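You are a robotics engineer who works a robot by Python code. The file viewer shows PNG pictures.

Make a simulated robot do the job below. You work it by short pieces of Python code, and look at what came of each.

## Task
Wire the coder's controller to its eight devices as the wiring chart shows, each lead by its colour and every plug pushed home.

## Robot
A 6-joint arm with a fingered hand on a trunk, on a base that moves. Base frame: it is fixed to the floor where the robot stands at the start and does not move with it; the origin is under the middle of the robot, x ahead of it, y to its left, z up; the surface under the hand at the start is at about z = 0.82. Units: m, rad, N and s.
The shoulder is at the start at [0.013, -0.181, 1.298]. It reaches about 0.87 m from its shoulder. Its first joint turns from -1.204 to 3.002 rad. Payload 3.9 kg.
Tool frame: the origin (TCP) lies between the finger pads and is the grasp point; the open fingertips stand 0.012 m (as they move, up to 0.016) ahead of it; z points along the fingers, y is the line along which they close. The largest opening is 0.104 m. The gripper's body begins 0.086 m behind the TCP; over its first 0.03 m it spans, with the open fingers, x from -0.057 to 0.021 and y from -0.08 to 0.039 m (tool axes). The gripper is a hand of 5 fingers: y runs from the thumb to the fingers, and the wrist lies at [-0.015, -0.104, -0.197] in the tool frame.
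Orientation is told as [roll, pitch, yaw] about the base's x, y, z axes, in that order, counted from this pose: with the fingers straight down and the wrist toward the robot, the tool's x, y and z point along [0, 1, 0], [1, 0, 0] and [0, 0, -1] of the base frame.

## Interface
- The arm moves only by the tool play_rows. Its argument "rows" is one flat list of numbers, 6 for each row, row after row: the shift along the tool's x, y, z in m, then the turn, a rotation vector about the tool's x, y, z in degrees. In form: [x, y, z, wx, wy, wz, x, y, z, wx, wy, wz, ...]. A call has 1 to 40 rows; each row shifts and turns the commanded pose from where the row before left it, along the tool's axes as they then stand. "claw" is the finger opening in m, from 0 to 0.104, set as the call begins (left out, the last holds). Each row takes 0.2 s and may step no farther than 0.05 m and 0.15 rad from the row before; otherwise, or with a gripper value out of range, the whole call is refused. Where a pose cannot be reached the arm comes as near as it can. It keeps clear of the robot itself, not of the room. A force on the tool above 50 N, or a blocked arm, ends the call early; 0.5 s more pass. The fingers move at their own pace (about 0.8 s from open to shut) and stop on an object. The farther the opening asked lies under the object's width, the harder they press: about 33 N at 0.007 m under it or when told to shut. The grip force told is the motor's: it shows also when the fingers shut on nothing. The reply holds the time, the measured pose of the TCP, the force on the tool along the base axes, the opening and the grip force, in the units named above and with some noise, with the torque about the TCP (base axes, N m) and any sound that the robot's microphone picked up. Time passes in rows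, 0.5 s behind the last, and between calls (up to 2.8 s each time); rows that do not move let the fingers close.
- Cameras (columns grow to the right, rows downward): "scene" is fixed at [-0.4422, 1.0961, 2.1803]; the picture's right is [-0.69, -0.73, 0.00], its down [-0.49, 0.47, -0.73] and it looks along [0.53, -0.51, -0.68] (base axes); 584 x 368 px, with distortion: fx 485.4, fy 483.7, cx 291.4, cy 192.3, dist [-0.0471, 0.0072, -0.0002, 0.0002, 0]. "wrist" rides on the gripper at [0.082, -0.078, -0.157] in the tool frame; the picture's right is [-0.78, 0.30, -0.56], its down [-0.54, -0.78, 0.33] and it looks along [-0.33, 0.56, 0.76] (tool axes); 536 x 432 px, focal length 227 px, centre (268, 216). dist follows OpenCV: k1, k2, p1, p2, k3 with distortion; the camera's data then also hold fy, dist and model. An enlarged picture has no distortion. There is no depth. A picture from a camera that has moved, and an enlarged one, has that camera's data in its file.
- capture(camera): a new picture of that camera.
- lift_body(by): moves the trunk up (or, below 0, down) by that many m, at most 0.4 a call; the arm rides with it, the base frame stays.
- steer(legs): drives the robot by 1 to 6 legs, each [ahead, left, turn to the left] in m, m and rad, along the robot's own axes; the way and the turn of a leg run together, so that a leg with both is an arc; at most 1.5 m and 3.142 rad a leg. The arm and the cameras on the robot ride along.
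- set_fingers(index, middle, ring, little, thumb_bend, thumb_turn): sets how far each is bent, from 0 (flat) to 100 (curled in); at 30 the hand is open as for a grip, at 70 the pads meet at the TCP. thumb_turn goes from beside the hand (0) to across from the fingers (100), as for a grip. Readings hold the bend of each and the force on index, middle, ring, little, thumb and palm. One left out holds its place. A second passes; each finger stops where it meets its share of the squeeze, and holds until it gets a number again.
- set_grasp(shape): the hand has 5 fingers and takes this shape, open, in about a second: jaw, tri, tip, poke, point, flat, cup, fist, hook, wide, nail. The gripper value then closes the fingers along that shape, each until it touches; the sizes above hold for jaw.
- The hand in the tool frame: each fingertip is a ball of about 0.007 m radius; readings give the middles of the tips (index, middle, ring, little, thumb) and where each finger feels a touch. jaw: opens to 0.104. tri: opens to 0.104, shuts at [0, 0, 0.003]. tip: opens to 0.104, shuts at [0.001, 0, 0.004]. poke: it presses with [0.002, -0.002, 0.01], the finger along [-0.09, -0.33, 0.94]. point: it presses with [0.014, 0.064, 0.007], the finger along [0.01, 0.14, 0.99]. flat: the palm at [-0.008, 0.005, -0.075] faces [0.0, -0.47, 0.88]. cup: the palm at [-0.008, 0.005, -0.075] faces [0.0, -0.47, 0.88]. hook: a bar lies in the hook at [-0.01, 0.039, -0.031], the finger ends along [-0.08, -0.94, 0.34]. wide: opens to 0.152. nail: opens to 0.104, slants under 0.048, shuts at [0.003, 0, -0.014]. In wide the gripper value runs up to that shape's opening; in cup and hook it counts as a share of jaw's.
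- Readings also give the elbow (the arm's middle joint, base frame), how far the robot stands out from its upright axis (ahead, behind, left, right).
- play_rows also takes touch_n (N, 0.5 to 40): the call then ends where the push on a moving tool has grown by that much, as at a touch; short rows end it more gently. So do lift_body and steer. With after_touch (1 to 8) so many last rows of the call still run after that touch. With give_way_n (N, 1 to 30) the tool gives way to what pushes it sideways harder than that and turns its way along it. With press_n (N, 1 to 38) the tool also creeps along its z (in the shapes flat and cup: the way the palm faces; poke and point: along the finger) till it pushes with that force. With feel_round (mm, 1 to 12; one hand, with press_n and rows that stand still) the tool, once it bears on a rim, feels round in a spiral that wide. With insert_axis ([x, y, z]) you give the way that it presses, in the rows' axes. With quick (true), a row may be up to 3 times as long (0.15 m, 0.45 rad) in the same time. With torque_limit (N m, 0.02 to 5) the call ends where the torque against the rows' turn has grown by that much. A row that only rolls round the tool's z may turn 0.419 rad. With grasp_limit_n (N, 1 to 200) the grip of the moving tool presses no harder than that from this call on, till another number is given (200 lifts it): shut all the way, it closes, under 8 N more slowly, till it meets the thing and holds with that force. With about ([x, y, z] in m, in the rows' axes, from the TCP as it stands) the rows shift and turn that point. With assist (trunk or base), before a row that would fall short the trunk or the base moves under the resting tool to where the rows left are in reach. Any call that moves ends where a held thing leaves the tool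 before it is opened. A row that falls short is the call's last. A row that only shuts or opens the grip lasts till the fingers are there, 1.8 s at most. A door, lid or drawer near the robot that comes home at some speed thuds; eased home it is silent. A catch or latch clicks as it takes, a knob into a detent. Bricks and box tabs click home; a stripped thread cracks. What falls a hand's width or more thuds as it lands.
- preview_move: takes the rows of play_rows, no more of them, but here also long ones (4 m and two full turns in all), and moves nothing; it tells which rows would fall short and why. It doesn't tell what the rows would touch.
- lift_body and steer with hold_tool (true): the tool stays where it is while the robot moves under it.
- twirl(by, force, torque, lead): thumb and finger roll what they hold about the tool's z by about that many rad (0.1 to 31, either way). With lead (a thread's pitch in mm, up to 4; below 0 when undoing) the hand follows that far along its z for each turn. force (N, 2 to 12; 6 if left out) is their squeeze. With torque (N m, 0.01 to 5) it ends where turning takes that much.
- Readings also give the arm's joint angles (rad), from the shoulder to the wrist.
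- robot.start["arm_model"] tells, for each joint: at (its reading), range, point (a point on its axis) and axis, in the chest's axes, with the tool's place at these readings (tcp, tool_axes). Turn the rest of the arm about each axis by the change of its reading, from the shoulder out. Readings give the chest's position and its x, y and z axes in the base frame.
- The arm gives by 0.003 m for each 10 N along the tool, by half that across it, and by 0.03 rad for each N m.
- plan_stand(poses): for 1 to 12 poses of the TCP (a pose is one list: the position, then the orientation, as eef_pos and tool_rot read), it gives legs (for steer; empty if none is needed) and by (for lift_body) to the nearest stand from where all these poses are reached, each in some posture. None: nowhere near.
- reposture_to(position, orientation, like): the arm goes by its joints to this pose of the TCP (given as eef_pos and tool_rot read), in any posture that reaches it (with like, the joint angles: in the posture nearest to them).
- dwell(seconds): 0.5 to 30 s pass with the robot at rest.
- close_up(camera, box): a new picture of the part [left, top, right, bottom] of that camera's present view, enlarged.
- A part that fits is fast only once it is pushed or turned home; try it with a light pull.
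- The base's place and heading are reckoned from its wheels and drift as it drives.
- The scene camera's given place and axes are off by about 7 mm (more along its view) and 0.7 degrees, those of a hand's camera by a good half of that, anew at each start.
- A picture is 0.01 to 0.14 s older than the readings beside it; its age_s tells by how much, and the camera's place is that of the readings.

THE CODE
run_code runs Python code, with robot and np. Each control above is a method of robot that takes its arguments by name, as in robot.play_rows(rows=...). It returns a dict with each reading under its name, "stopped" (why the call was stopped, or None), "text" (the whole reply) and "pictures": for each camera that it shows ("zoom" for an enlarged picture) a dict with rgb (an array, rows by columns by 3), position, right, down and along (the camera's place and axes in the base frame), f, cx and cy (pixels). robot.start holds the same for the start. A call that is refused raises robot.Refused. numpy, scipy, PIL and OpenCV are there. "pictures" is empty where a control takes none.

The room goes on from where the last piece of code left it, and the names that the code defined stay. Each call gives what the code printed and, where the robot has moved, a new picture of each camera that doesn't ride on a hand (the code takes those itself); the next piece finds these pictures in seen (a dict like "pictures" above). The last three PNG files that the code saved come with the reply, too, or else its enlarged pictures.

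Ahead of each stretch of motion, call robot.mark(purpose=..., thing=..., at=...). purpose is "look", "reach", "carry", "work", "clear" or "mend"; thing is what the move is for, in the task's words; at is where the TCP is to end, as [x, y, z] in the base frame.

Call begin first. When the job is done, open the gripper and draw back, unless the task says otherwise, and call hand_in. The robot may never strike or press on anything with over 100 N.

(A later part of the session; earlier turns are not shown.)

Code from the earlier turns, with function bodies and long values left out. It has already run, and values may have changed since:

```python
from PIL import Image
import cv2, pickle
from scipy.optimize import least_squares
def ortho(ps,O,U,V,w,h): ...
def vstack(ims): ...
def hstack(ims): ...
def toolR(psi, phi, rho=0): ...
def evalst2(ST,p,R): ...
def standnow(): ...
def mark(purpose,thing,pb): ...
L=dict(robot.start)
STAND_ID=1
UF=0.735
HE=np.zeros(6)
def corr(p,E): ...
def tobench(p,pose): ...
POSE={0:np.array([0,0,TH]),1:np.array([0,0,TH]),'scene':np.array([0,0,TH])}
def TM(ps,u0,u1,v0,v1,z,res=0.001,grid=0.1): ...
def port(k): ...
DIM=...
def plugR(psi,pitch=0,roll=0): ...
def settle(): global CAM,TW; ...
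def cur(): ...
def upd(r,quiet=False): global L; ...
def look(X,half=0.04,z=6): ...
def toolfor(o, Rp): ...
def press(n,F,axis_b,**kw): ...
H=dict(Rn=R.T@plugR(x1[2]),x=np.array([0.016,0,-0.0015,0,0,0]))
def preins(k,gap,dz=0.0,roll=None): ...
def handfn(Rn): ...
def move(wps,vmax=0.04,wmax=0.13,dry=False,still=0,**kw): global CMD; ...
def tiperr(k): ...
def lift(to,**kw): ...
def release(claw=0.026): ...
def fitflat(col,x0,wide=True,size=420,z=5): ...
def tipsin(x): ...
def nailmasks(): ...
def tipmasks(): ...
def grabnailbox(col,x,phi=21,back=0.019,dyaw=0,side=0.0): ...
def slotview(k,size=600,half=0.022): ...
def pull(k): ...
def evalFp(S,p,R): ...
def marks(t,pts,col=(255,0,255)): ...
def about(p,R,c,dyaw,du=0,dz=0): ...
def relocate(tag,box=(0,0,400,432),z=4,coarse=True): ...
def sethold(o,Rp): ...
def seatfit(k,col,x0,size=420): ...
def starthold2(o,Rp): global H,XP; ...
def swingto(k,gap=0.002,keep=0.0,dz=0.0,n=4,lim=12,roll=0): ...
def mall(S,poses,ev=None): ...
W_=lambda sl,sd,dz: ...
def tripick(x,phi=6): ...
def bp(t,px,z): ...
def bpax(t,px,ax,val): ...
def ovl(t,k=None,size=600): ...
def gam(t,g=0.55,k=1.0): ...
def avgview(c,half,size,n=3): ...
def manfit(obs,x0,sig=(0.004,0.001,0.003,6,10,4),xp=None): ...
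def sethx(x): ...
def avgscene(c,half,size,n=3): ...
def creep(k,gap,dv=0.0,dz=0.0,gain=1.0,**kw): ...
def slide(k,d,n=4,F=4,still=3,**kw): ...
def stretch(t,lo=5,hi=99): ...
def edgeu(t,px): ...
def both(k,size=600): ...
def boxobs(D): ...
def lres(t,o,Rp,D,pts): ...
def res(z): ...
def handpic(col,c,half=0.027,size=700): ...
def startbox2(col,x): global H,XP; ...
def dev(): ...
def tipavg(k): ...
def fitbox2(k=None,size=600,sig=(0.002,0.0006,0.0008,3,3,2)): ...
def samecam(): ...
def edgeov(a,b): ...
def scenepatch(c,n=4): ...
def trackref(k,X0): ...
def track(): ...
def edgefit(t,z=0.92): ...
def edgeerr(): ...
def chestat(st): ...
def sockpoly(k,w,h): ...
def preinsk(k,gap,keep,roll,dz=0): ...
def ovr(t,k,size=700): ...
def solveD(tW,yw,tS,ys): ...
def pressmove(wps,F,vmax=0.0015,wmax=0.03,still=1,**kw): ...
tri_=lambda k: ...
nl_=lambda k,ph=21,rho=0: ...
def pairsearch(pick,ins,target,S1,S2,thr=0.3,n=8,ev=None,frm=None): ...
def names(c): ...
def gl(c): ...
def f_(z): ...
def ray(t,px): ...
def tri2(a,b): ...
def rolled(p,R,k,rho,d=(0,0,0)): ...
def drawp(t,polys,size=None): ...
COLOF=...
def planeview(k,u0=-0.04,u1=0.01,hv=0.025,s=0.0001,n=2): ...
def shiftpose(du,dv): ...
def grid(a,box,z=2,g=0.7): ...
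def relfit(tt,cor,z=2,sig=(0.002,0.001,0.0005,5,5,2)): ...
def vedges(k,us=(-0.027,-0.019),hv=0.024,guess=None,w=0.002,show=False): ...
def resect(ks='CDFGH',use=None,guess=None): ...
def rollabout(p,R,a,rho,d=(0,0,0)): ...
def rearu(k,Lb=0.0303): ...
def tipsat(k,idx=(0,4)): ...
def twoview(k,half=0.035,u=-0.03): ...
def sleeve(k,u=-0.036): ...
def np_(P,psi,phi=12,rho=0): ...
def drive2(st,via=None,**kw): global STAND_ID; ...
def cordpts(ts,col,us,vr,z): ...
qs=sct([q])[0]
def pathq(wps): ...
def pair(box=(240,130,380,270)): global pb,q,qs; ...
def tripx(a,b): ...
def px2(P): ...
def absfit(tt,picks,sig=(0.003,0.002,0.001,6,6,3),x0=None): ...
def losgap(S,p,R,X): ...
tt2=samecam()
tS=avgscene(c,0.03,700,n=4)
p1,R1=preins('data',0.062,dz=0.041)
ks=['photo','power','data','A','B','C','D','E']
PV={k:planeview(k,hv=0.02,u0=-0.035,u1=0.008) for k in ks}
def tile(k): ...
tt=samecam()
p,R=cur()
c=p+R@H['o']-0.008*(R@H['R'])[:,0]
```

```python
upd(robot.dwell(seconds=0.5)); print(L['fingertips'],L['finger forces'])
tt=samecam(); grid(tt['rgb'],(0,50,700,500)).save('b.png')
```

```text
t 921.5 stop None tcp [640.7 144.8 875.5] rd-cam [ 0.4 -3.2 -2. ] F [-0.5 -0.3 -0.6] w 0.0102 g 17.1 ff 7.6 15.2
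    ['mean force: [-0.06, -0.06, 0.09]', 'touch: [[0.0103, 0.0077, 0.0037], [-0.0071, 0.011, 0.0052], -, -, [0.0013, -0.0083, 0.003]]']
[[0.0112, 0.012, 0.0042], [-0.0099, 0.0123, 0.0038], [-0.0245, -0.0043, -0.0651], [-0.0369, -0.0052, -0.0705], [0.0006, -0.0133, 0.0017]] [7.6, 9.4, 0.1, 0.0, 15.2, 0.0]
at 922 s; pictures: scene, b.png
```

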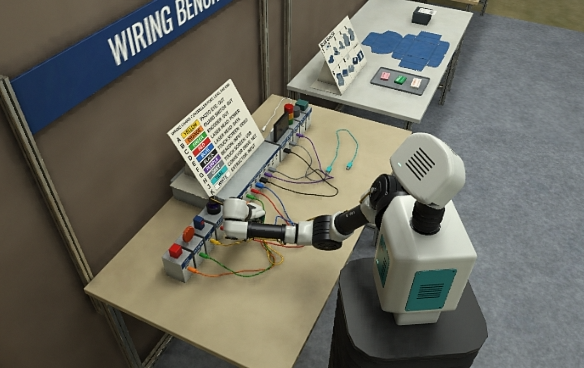

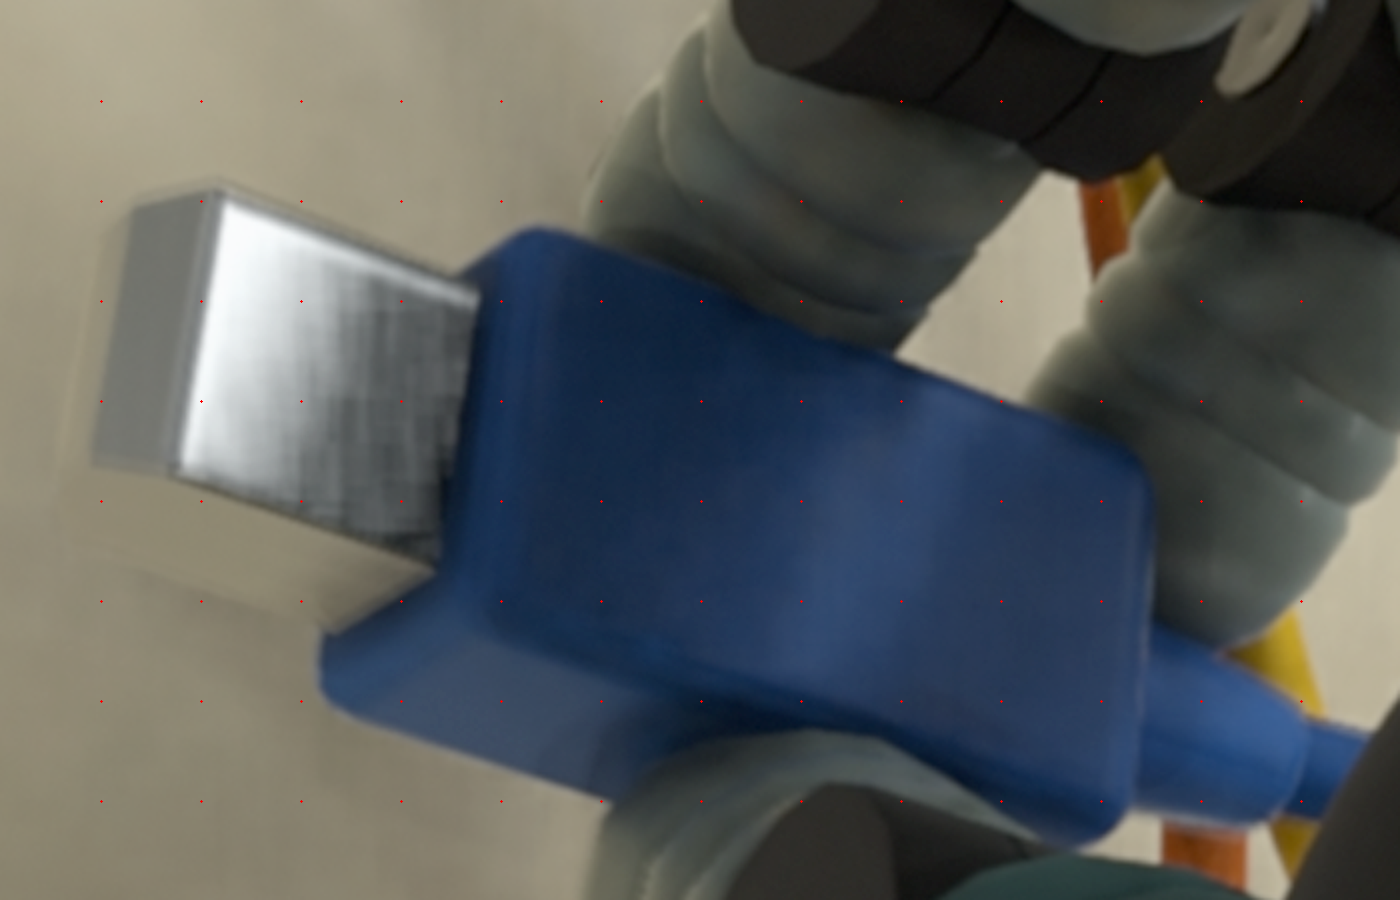

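```python
settle(); tt3=samecam(); hstack([Image.fromarray(gam(tt,0.7)['rgb']),Image.fromarray(edgeov(tt['rgb'],gam(tt3,0.7)['rgb']))]).save('a.png')
print(robot.capture(camera='wrist')['text'][:600])
```

```text
taken
at 922 s; pictures: a.png
```

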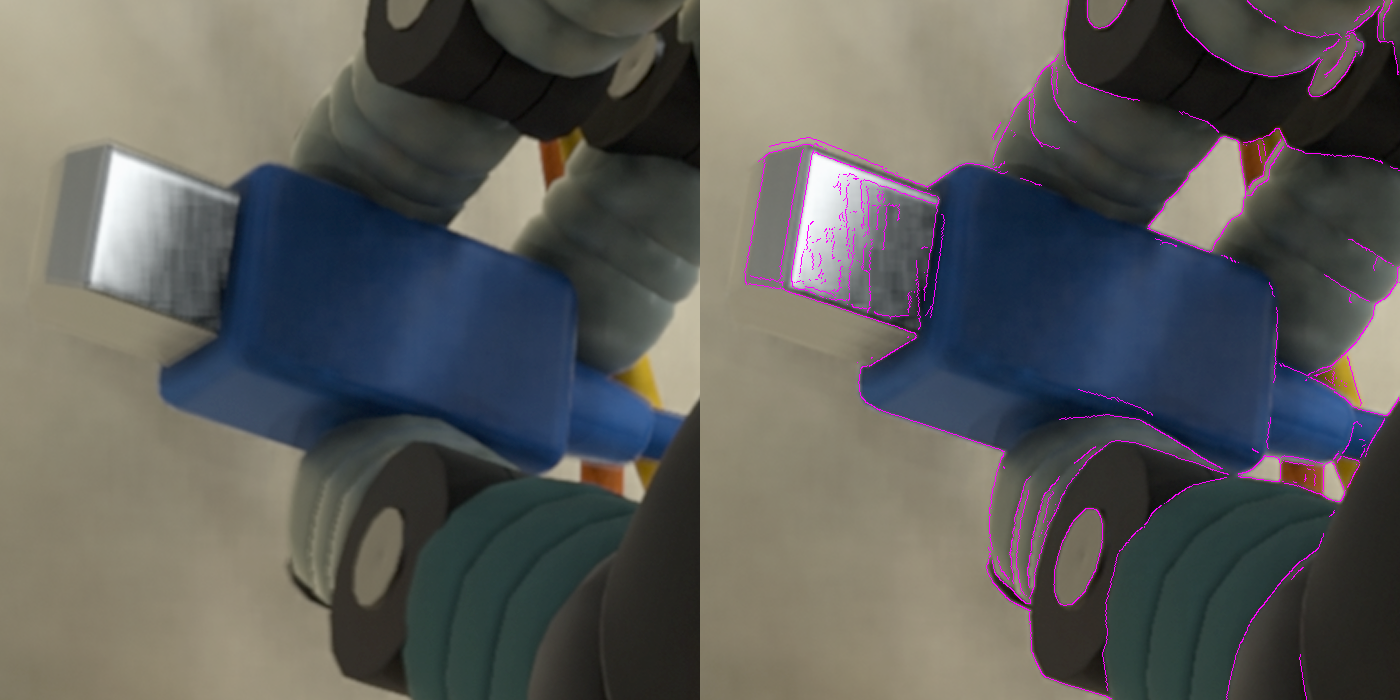

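```python
def sh50(P): return [None if q_ is None else (q_[0],q_[1]-100) for q_ in P]
xn=absfit(tt3,sh50([(220,192),(174,471),(480,288),(440,568),(333,635),(545,227),(320,680),(1150,475),None,(1138,740)]),sig=(0.005,0.003,0.0008,15,6,3))
sethx(xn); tiperr('data'); ovl(gam(tt3,0.7),size=800).save('a.png')
def frontoff(k,us=(-0.012,-0.003),us2=(-0.027,-0.019)):
    a,tn=vedges(k,us=us,guess=-0.001,w=0.0025); b,_=vedges(k,us=us2,guess=-0.001,w=0.0025); u1,u2=np.mean(us),np.mean(us2)
    return a+(a-b)*(0.002-u1)/(u1-u2),b,tn
VREF={}
for k in ('power','A','B','C','D'):
    f,b,tn=frontoff(k); print(k,(f*1000).round(2),(b*1000).round(2),round(tn,2)); VREF[k]=(b,tn)
print(vedges('photo',us=(-0.012,-0.003),guess=-0.001))
tD=stretch(avgview(port('data'),0.012,700,n=3),1,99.5); drawp(tD,[(sockpoly('data',0.0132,0.009),(0,255,255))]).save('b.png')
```

```text
x [20.8 -3.5 -1.4  7.7  2.5  4.3] sd [0.4 0.4 0.7 0.3 0.7 1. ] res [ 0.5 -1.7 -0.9  0.2  0.1 -0.6  2.5  0.8 -1.2 -1.7 -1.1  0.8  0.7  3.8  0.4 -0.  -0.2  0.   0.3 -0.9 -0.9  0.5  0.4  1.4]
tip - socket mm [-59.8   2.6   1.5] yaw,pitch,roll [7.2 2.5 3. ]
power [-0.8  -0.66] [-1.06 -0.96] -0.14
A [-1.97 -1.57] [-1.67 -1.49] -0.84
B [-2.08 -1.54] [-0.44 -0.32] -1.05
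C [-1.95 -1.83] [-1.12 -1.19] -1.27
D [-1.95 -1.77] [-0.84 -0.8 ] -1.49
code413:9: RuntimeWarning: invalid value encountered in scalar divide
  g=sg*half+(0 if guess is None else guess); m=np.abs(vv-g)<w; j=np.where(m)[0][q[m].argmax()]; ww=np.maximum(q[j-4:j+5]-q[j]*0.6,0); out.append((vv[j-4:j+5]@ww)/ww.sum()-sg*half)
(array([-0., nan]), np.float64(0.266266888103473))
at 922 s; pictures: a.png, b.png
```

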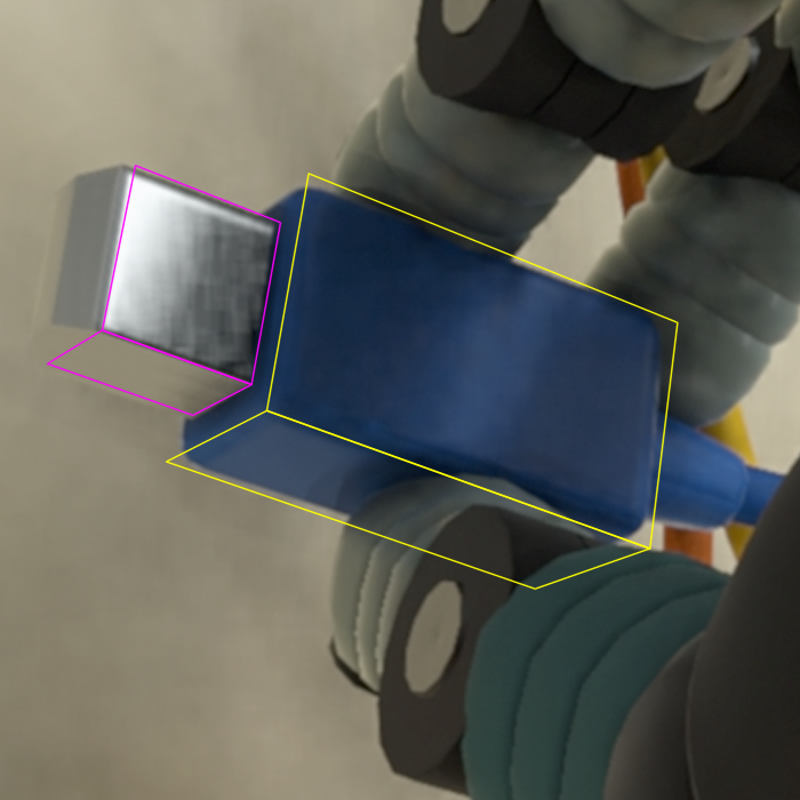

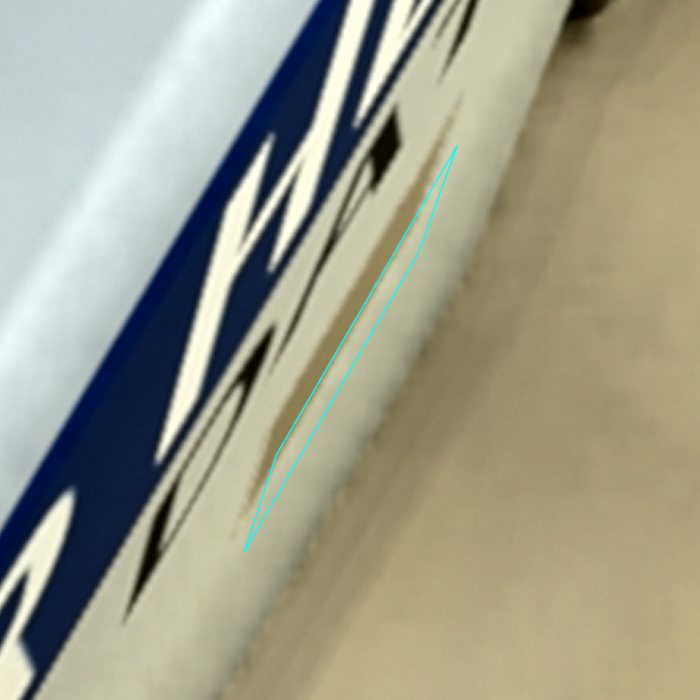

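```python
sethx(np.array([0.0208,-0.0035,-0.0010,7.7,2.0,2.5]))
shiftpose(0.00065,-0.0005); settle()
VREF={k:vedges(k,guess=0.0) for k in ('power','A','B','C','D')}; print({k:(v_[0]*1000).round(2) for k,v_ in VREF.items()}); Z0=0.0011
def edgeu(v0,dv=0.012,z=0.92):
    c=np.array([UF,v0,z]); ts=[look(c,z=6)]; s_=0.00005; im=ortho(ts,c+[0.008,-dv,0],np.array([-s_,0,0]),np.array([0,2*dv/40,0]),320,40).astype(np.float32).mean(0); return im
pr0=edgeu(0.1445); cam0=tobench(corr(CAM,HE),POSE[STAND_ID])['position']
mark('work','blue lead plug into laser head DATA',preins('data',-0.0128)[0])
p1,R1=preins('data',0.035,dz=Z0); p2,R2=preins('data',0.0065,dz=Z0)
print(mall([tuple(standnow())],[preins('data',-0.017)],evalst2))
move([(p1,R1,0.012),(p2,R2,0.01)],wmax=0.05,still=1); settle(); tiperr('data'); print(L['fingertips'])
def resect(ks,guess=0.0):
    A=[];y=[]
    for k in ks:
        e,tn=vedges(k,guess=VREF[k][0][1]+guess,w=0.003); d=e-VREF[k][0]; print('  ',k,(d*1000).round(2),round(tn,2))
        for i in ((0,1) if DIM[COLOF[k]]['kind']=='round' else (1,)):
            if np.isfinite(d[i]): A.append([1,tn]); y.append(d[i])
    so=least_squares(lambda z:(np.array(A)@z-np.array(y))/0.0002,[np.median(y),0],loss='cauchy'); print('   socket appears at dv,dz mm',(so.x*1000).round(2)); return so.x
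rs=resect(('power','A','B','C','D'))
tt=samecam(); grid(tt['rgb'],(0,50,700,500)).save('b.png'); Image.fromarray(edgeov(tt3['rgb'],gam(tt,0.7)['rgb'])).save('a.png')
```

```text
{'power': array([-0.55, -0.45]), 'A': array([-1.16, -1.  ]), 'B': array([0.05, 0.14]), 'C': array([-0.61, -0.72]), 'D': array([-0.33, -0.38])}
[0.012]
t 923.5 stop None tcp [693.4 146.3 874.5] rd-cam [ 2.6 -1.8 -0.4] F [0.7 0.6 0.1] w 0.0102 g 17.0 ff 7.8 14.1
    ['touch: [[0.0079, 0.0072, 0.0043], [-0.0074, 0.0118, 0.0072], -, -, [0.0006, -0.0082, 0.0032]]']
    miss mm [-0.7 -0.4 -1.5] deg [0.   0.03 0.28] margin 0.14
tip - socket mm [-7.2 -0.2 -0.4] yaw,pitch,roll [ 0.3 -0.   0. ]
[[0.0102, 0.0105, 0.0048], [-0.0094, 0.0131, 0.004], [-0.0245, -0.0043, -0.0651], [-0.0369, -0.0052, -0.0705], [-0.0006, -0.0127, 0.003]]
   power [-0.69 -0.76] -0.11
   A [-0.71 -0.68] -0.83
   B [-0.81 -0.61] -1.06
   C [-0.76 -0.72] -1.28
   D [-0.77 -0.61] -1.51
   socket appears at dv,dz mm [-0.72 -0.  ]
at 924 s; pictures: scene, b.png, a.png
```

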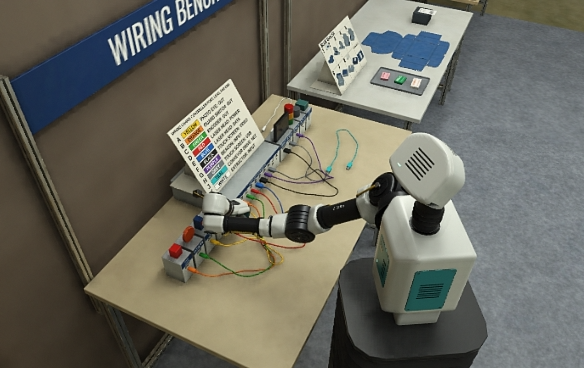

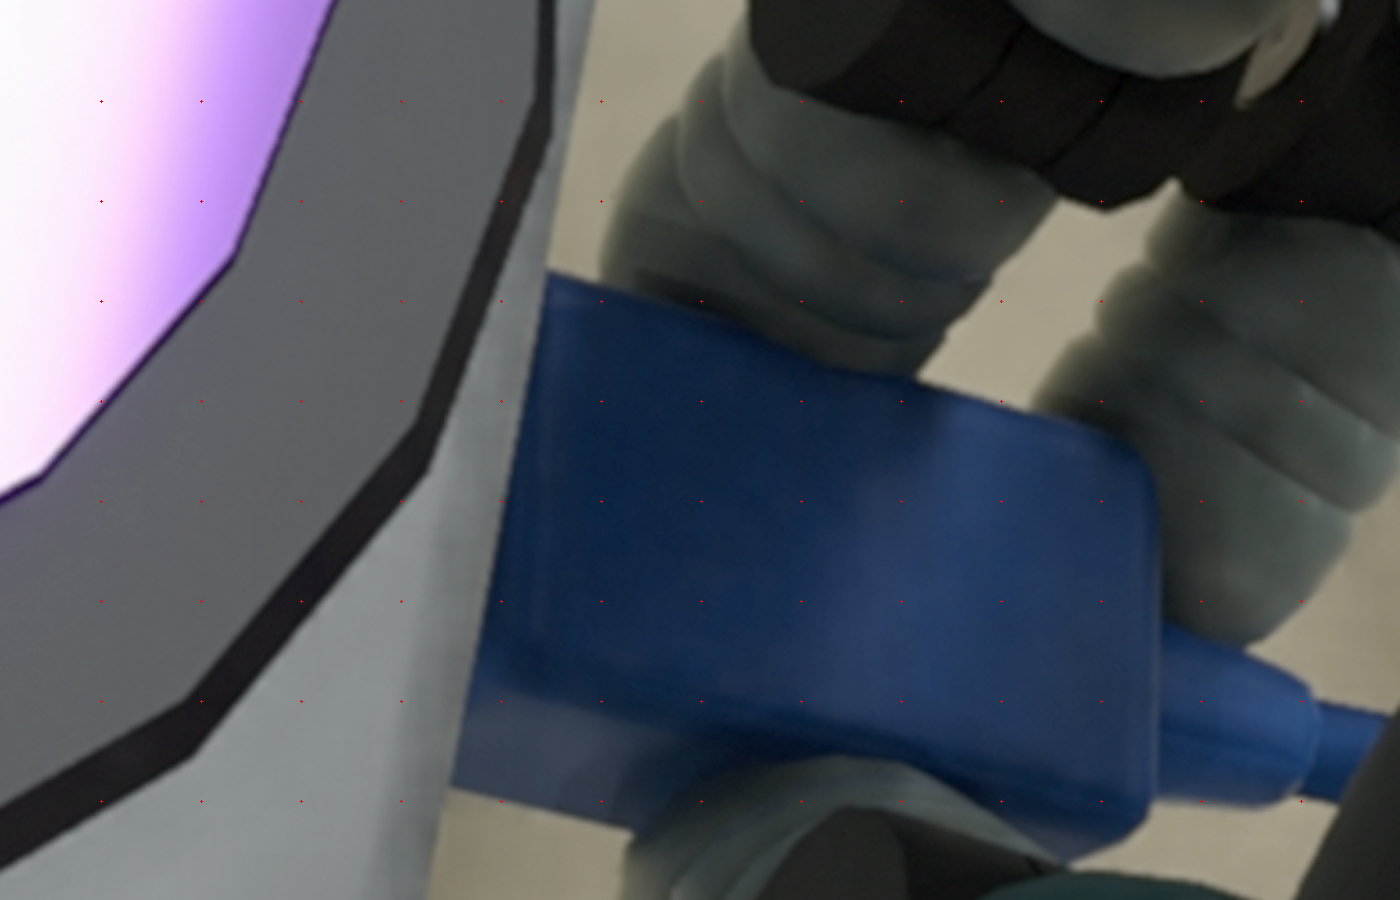

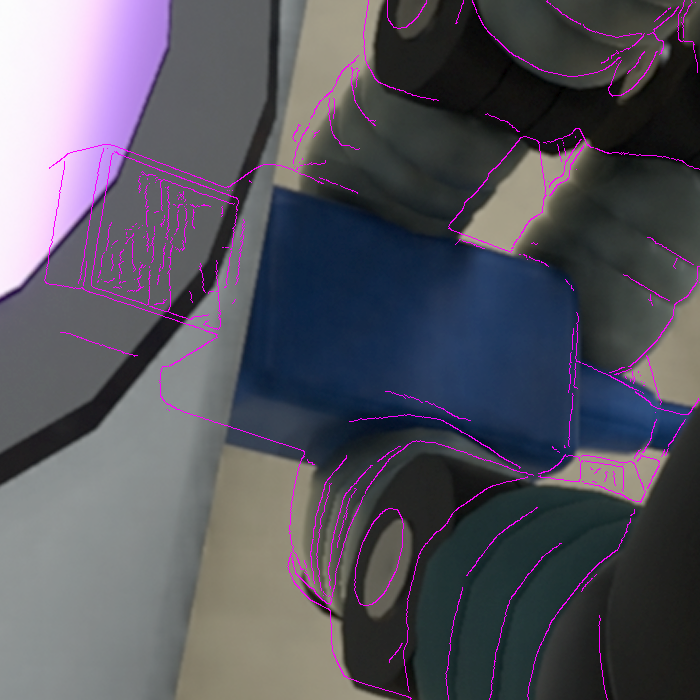

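```python
settle(); tt4=samecam(); Image.fromarray(edgeov(tt['rgb'],gam(tt4,0.7)['rgb'])).save('a.png'); grid(tt4['rgb'],(0,50,700,500)).save('b.png')
ovl(avgscene(port('data')+[-0.015,0,0],0.05,700,n=2),'data',size=700).save('c.png')
```

```text
at 924 s; pictures: a.png, b.png, c.png
```

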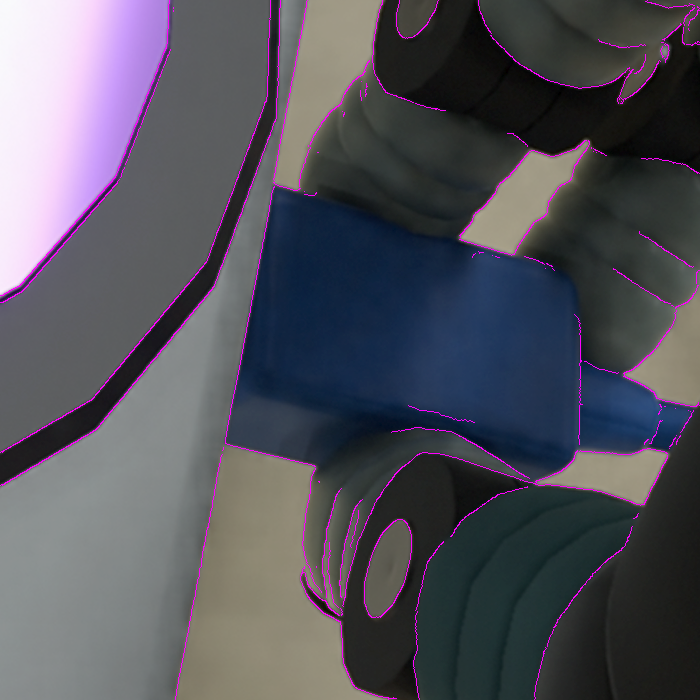

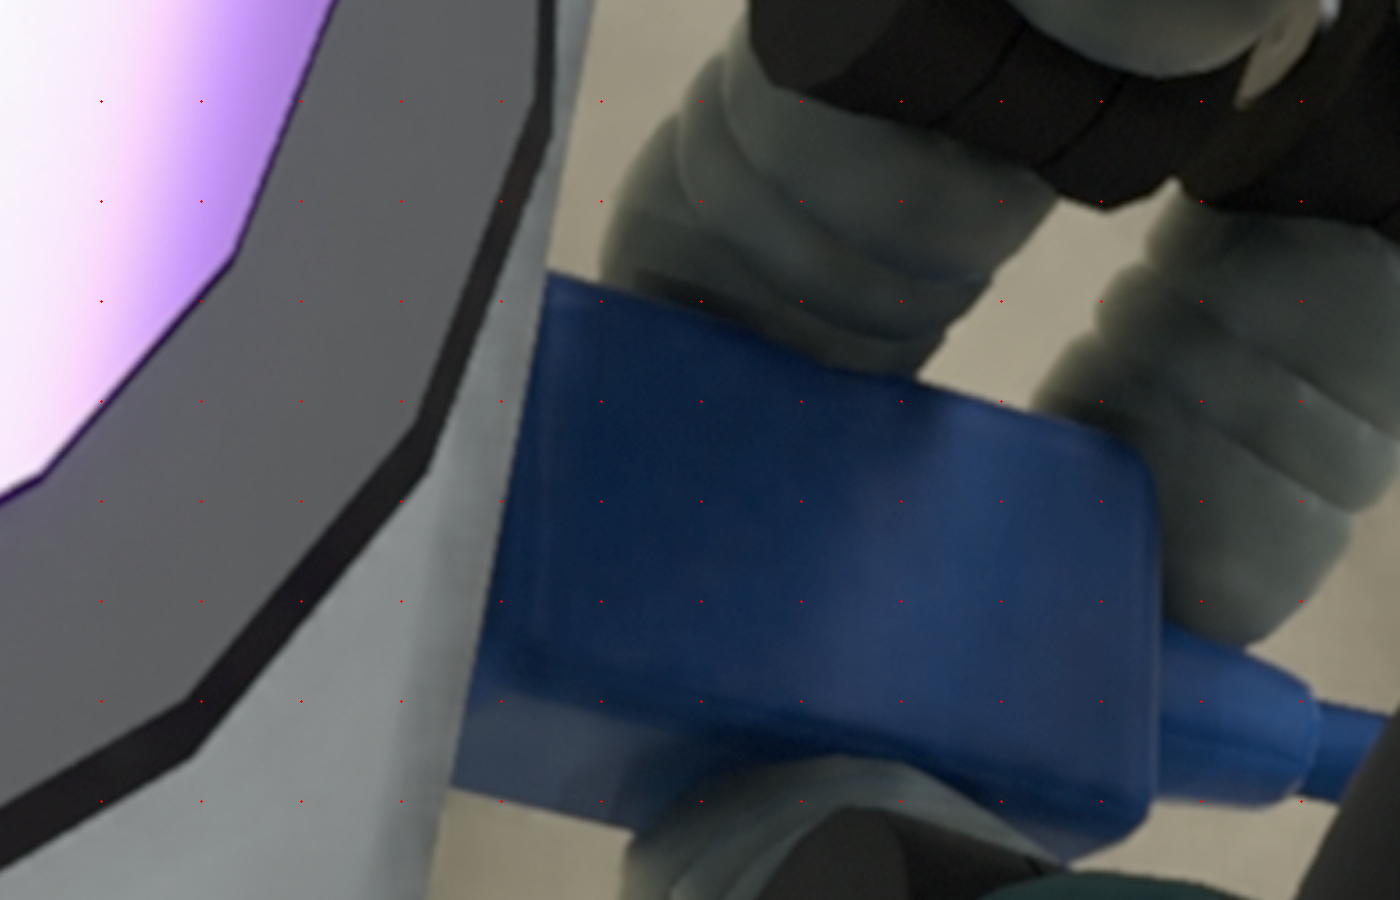

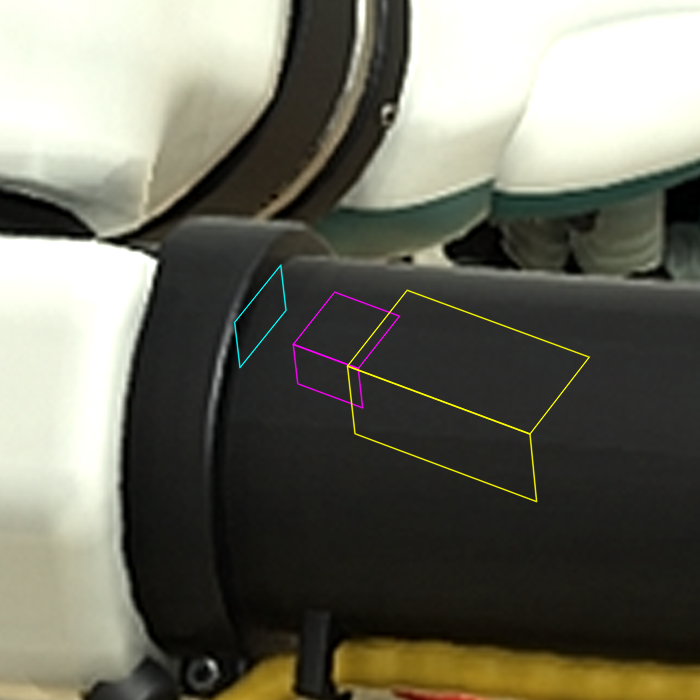

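```python
fn,mid=handfn(H['Rn']); o0,Rq0=fn(H['x']); tip0=o0+0.0128*Rq0[:,0]
def f_(z):
    o,Rq=fn(np.r_[z[:2],H['x'][2],H['x'][3]+4.5,H['x'][4:]]); return ((o+0.0128*Rq[:,0]-tip0)@Rq0)[:2]*1000-[-0.5,3.0]
z=least_squares(f_,H['x'][:2],x_scale=0.001).x; sethx(np.r_[z,H['x'][2],H['x'][3]+4.5,H['x'][4:]]); tiperr('data')
def preyaw(k,gap,yaw,dv=0,dz=0):
    Rp=plugR(yaw); return toolfor(port(k)+[-gap,dv,dz]-DIM[H['col']]['Lt']*Rp[:,0],Rp)
s=standnow()
for lf in (0.015,-0.01,-0.025,-0.04): print(lf,mall([(*s[:3],lf)],[preyaw('data',0.005,2)],evalst2),mall([(*s[:3],lf)],[preyaw('data',-0.016,2)],evalst2))
lift(-0.02,hold_tool=True); tiperr('data')
move([preyaw('data',0.0045,2,-0.0007,Z0)],vmax=0.003,wmax=0.03,still=1); settle(); tiperr('data'); print(L['fingertips'])
rs=resect(('power','A','B','C','D'))
tt=samecam(); grid(tt['rgb'],(0,50,700,500)).save('b.png'); Image.fromarray(edgeov(tt4['rgb'],gam(tt,0.7)['rgb'])).save('a.png')
```

```text
tip - socket mm [-7.7  2.8 -0.5] yaw,pitch,roll [ 4.8 -0.2  0.2]
0.015 [0.281] [-0.109]
-0.01 [0.196] [0.131]
-0.025 [0.152] [0.212]
-0.04 [0.111] [0.215]
t 924.6 stop None tcp [694.1 146.6 873.9] rd-cam [ 1.2 -2.1 -0. ] F [-0.7 -0.6  0.1] w 0.0094 g 16.5 ff 8.5 14.9
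    ['touch: [[0.0095, 0.0065, 0.0038], [-0.0073, 0.0105, 0.0077], -, -, [-0.0001, -0.0087, 0.0035]]']
tip - socket mm [-6.9  3.1 -1. ] yaw,pitch,roll [ 4.8 -0.1  0.1]
t 926.4 stop None tcp [696.2 145.5 876.8] rd-cam [ 2.2 -3.2 -0.7] F [ 0.  -0.7 -0.3] w 0.0095 g 16.8 ff 9.3 15.9
    ['touch: [[0.0081, 0.0064, 0.0031], [-0.0065, 0.0107, 0.0088], -, -, [-0.0007, -0.0095, 0.003]]']
    miss mm [-0.4  1.   0.8] deg [ 0.04 -0.18 -0.41] margin 0.16
tip - socket mm [-4.9  0.1  2. ] yaw,pitch,roll [1.6 0.2 0. ]
[[0.0086, 0.0105, 0.0044], [-0.0093, 0.0128, 0.0043], [-0.0245, -0.0043, -0.0651], [-0.0369, -0.0052, -0.0705], [-0.0017, -0.0137, 0.0028]]
   power [0.44 0.37] -0.07
   A [0.58 0.43] -0.78
   B [0.55 0.63] -1.0
   C [0.72 0.71] -1.23
   D [0.77 0.72] -1.45
   socket appears at dv,dz mm [ 0.36 -0.26]
at 926 s; pictures: scene, b.png, a.png
```

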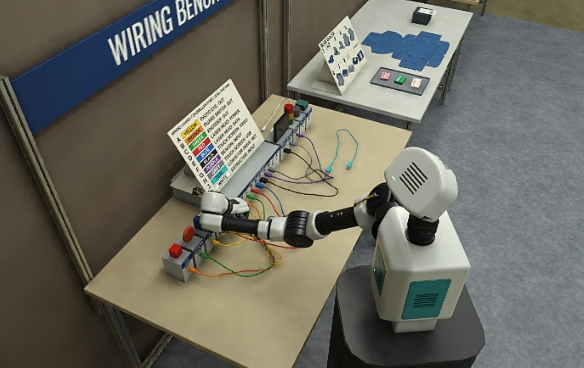

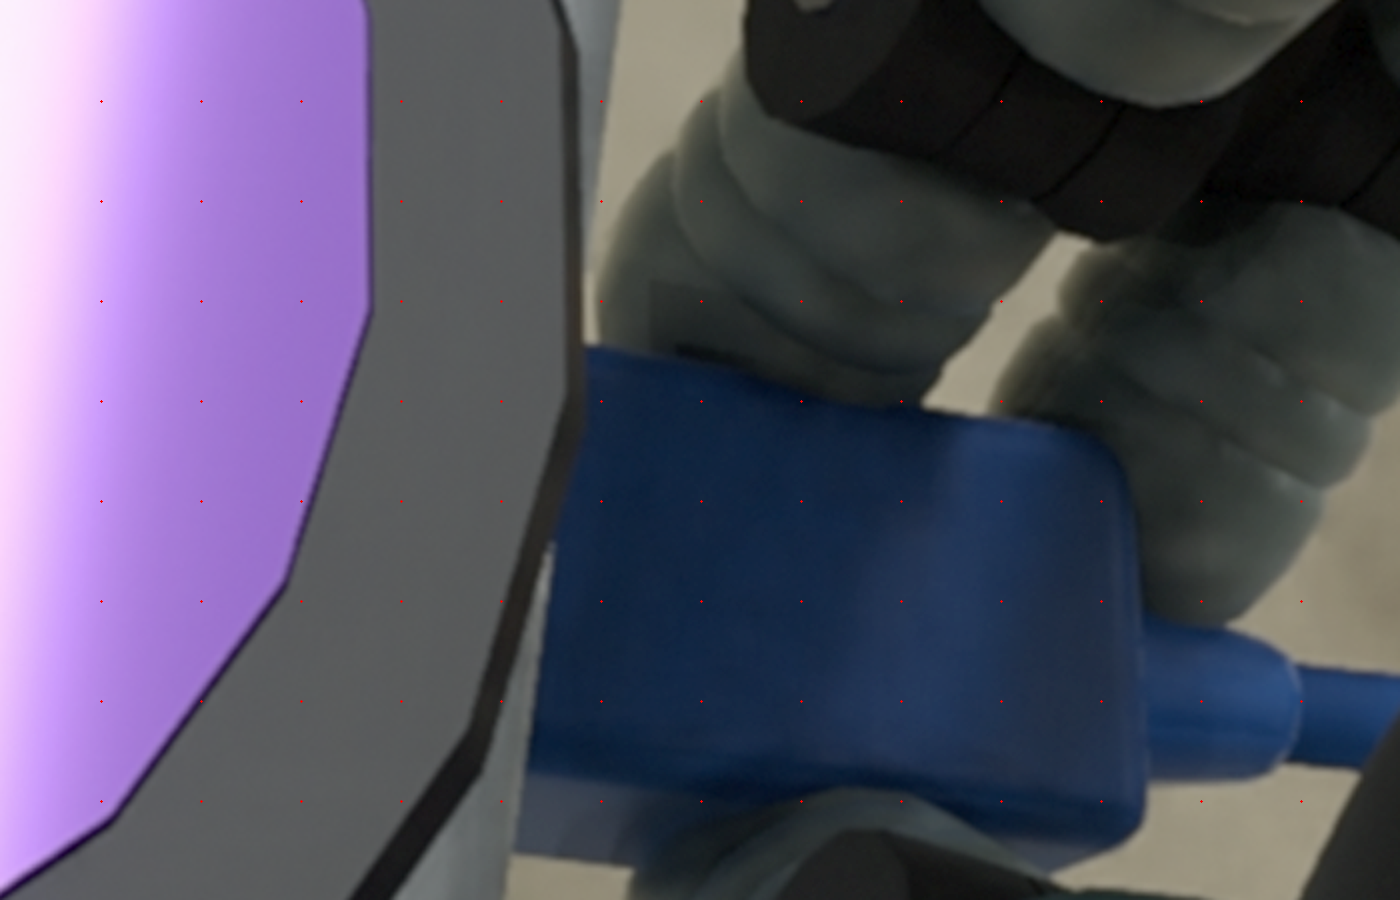

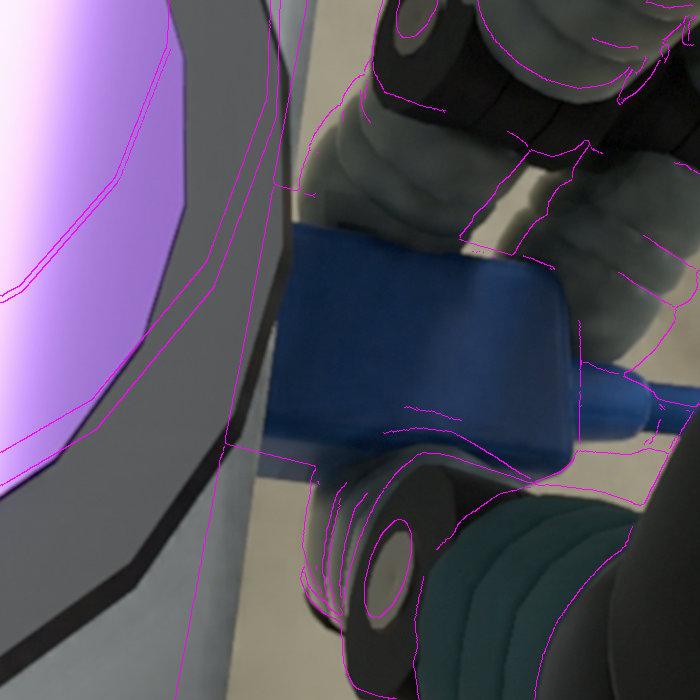

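```python
s=standnow(); print(s)
for lf in (s[3],0.02):
  for psi in (0,15,30,45):
    print(lf,psi,[float(mall([(*s[:3],lf)],[(np.array(P),toolR(psi,2))],evalst2)[0].round(2)) for P in ((0.64,0.14,0.875),(0.60,0.125,0.875),(0.55,0.105,0.87),(0.55,0.105,0.832),(0.665,0.135,0.832))])
Image.fromarray(CAM['rgb']).resize((1072,864)).save('a.png')
Image.fromarray(np.array(TM([qs],0.40,0.76,-0.05,0.30,0.825,res=0.0004,grid=0.05))).save('b.png')
```

```text
[ 0.038  0.383 30.531 -0.02 ]
-0.019999999999999997 0 [0.05, -1.0, -1.0, 0.04, 0.24]
-0.019999999999999997 15 [0.16, 0.1, 0.09, 0.19, 0.34]
-0.019999999999999997 30 [0.29, 0.25, 0.28, 0.36, 0.46]
-0.019999999999999997 45 [0.44, 0.44, 0.03, 0.39, 0.6]
0.02 0 [0.16, 0.09, 0.05, 0.16, 0.36]
0.02 15 [0.27, 0.21, 0.19, 0.3, 0.45]
0.02 30 [0.4, 0.36, 0.37, 0.47, 0.5]
0.02 45 [0.55, 0.54, 0.41, 0.65, 0.58]
at 926 s; pictures: a.png, b.png
```

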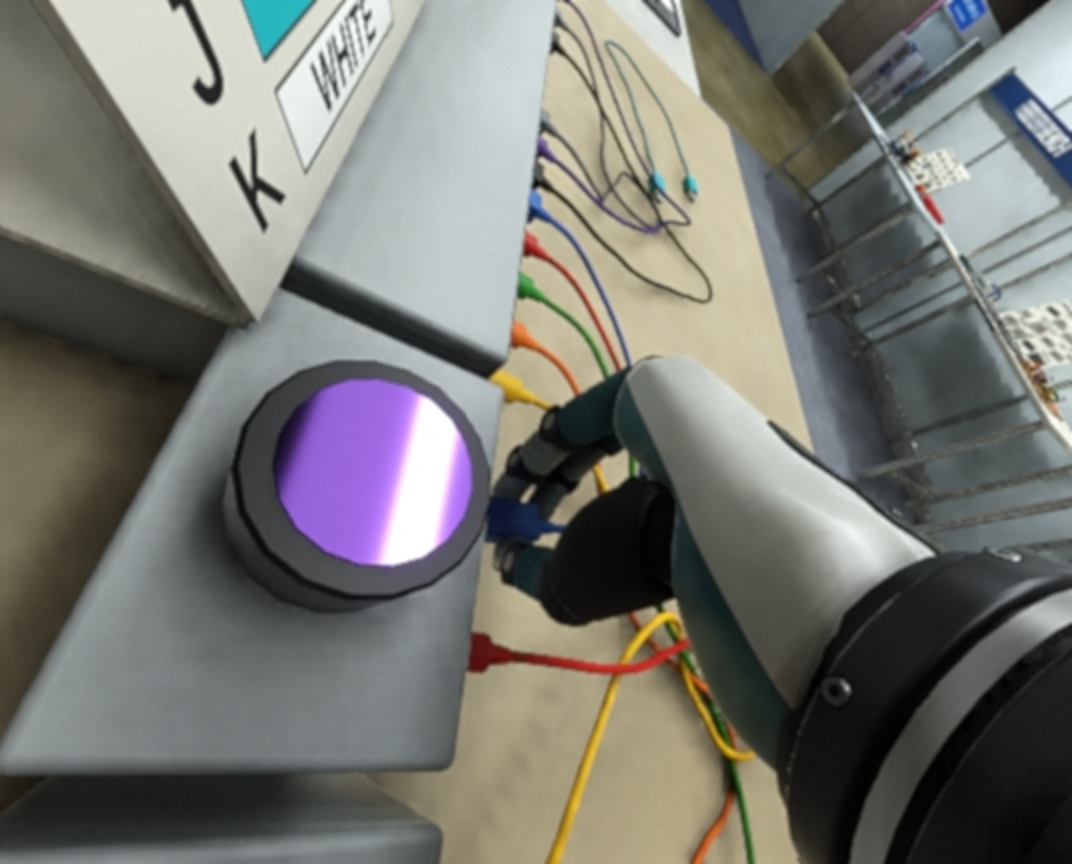

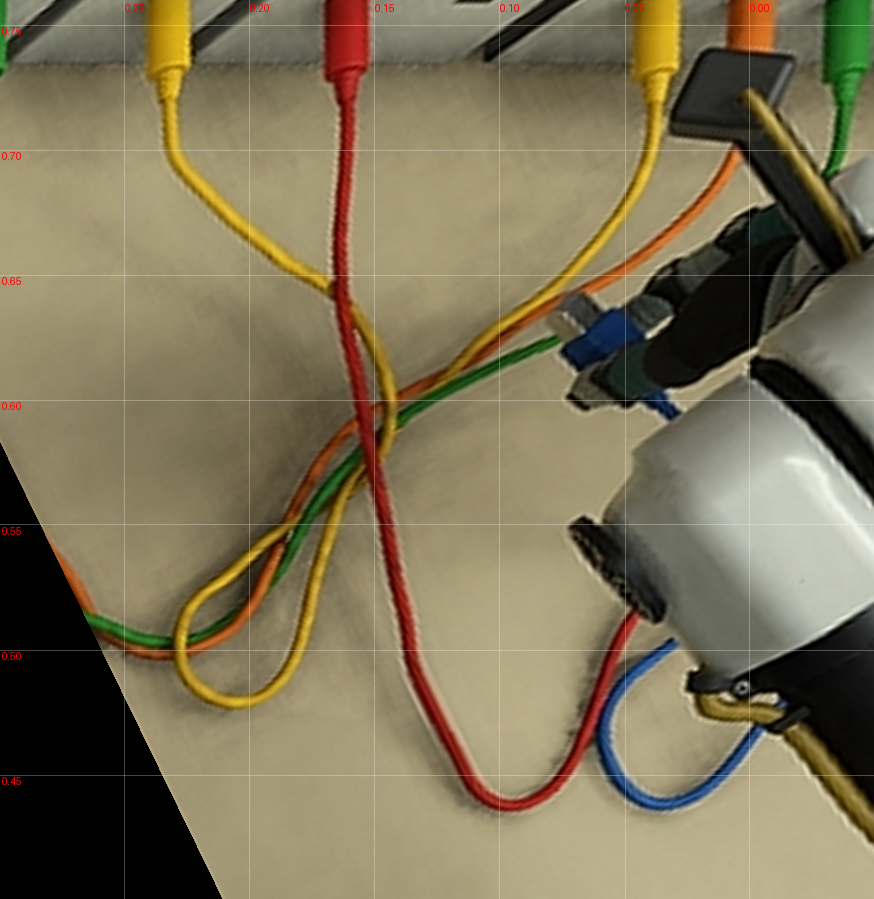

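```python
p,R=cur(); mark('mend','blue lead plug, turning in the grip',np.array([0.552,0.088,0.832]))
move([(np.array([0.665,0.137,0.880]),toolR(4,1),0.018),(np.array([0.61,0.115,0.883]),toolR(21,2),0.02),(np.array([0.56,0.092,0.872]),toolR(26,2),0.018),(np.array([0.552,0.088,0.846]),toolR(26,2),0.012)],wmax=0.12,claw=0.0,grasp_limit_n=7); settle()
tt=samecam(); p,R=cur(); c=p+R@H['o']-0.012*(R@H['R'])[:,0]
hstack([Image.fromarray(gam(tt,0.7)['rgb']),Image.fromarray(avgscene(c,0.05,700,n=2)['rgb'])]).save('a.png'); Image.fromarray(CAM['rgb']).resize((1072,864)).save('b.png')
```

```text
t 929.9 stop None tcp [552.6  86.  845.7] rd-cam [ 1.  -1.5 -0. ] F [ 1.  -0.2 -0.4] w 0.0106 g 5.3 ff 2.7 4.9
    ['touch: [[0.0064, 0.0057, 0.004], [-0.0052, 0.0103, 0.0065], -, -, [0.0007, -0.0099, 0.0035]]']
    miss mm [ 0.6 -2.  -0.3] deg [0.21 0.11 0.24] margin 0.12
at 930 s; pictures: scene, a.png, b.png
```

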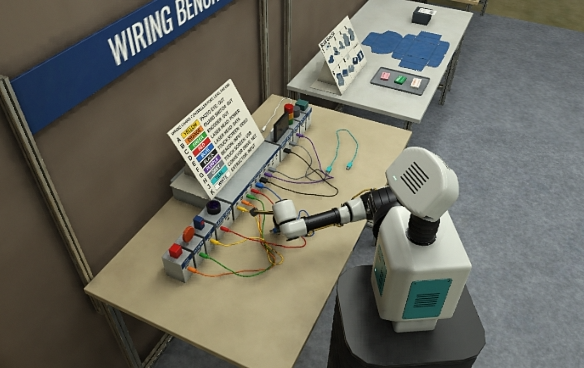

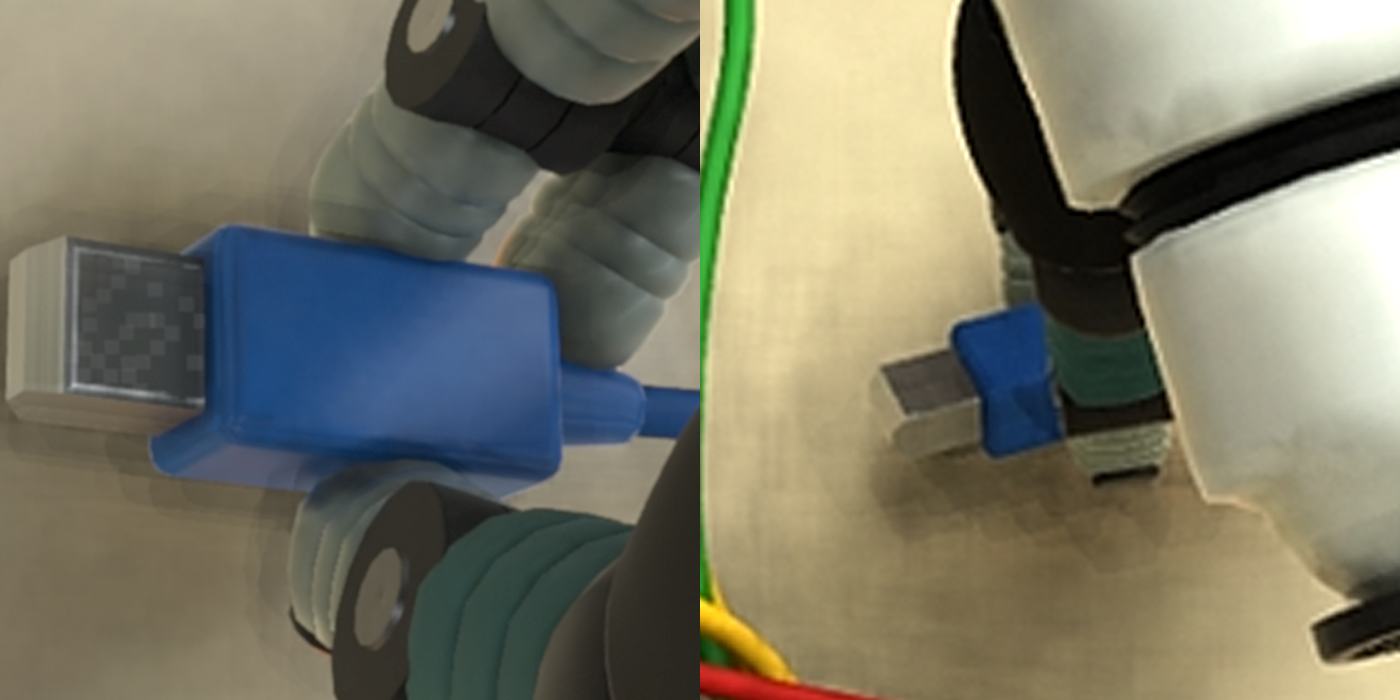

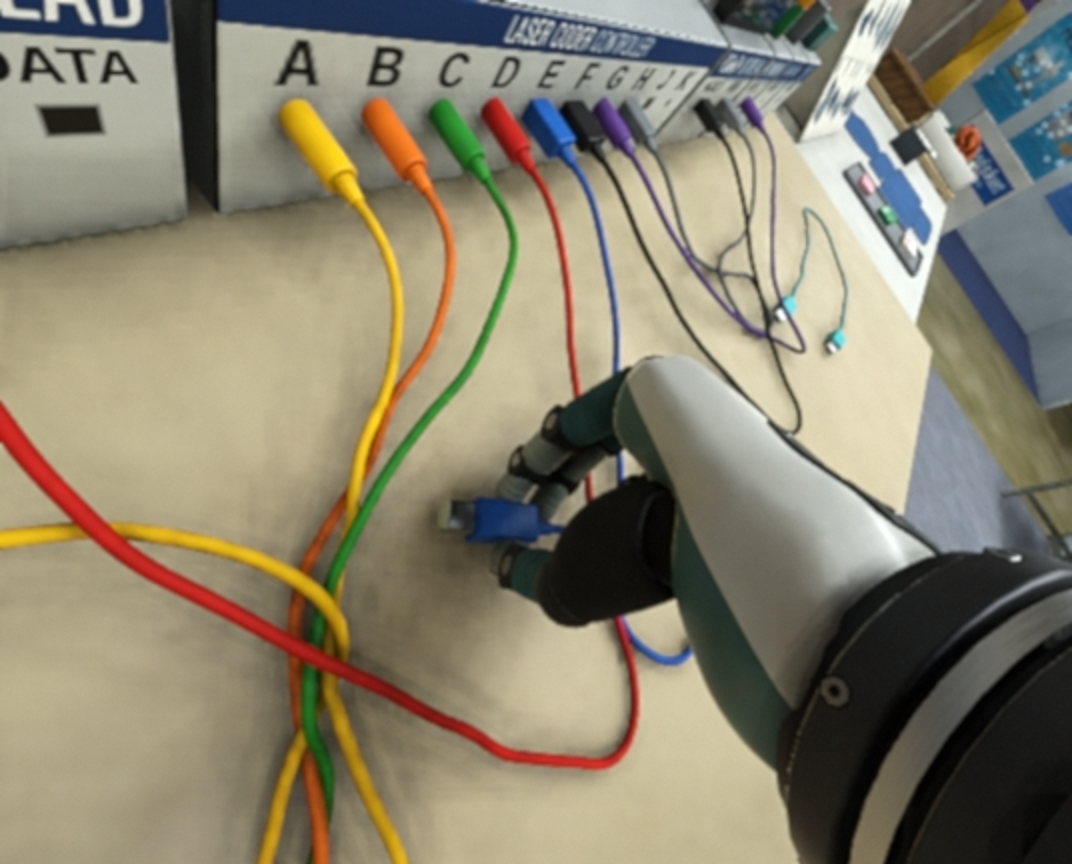

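```python
p,R=cur()
move([(p+[0,0,-0.0125],R,0.005)]); press(2,2,[0,0,-1])
release(0.028); settle()
p,R=cur(); o=p+R@H['o']; x=np.r_[o[:2],47]
x2,im=fitflat('blue',x,wide=True,size=700); tipsin(x2)
hstack([im,Image.fromarray(avgscene(c,0.05,700,n=2)['rgb'])]).save('a.png')
```

```text
t 931.0 stop None tcp [552.2  85.  834. ] rd-cam [ 1.7 -1.5  0.1] F [-0.1 -0.1 -1.2] w 0.0106 g 4.8 ff 2.6 4.8
    ['touch: [[0.0069, 0.0062, 0.0034], [-0.0056, 0.0099, 0.0077], -, -, [-0.0007, -0.0104, 0.0039]]']
    miss mm [-0.4 -1.   0.8] deg [ 0.07  0.   -0.09] margin 0.33
t 931.6 stop None tcp [551.9  85.3 833.6] rd-cam [ 2.3 -0.9 -1.2] F [ 0.6 -0.2  0.8] w 0.0106 g 5.0 ff 2.6 4.8
    ['mean force: [0.25, 0.33, 0.04]', 'touch: [[0.0072, 0.0059, 0.004], [-0.0061, 0.0098, 0.0071], -, -, [-0.0006, -0.0102, 0.0041]]']
t 932.9 stop None tcp [551.9  85.4 833.5] rd-cam [ 2.3 -0.9 -1.2] F [ 0.2 -0.8 -0.2] w 0.0273 g 0.0 ff 0.0 0.0
    ['mean force: [0.24, -0.03, 0.22]']
flat fit [567.5 101.7  54.6] n 60 good 34 rms 0.19 6
   tips [array([-23.9, -19.5,   8.3]), array([-40.1, -10.7,   8.8]), array([-10.8,  21.7,   9.2])] [0.0, 0.0, 0.2, 0.0, 0.0, 0.0]
at 933 s; pictures: scene, a.png
```

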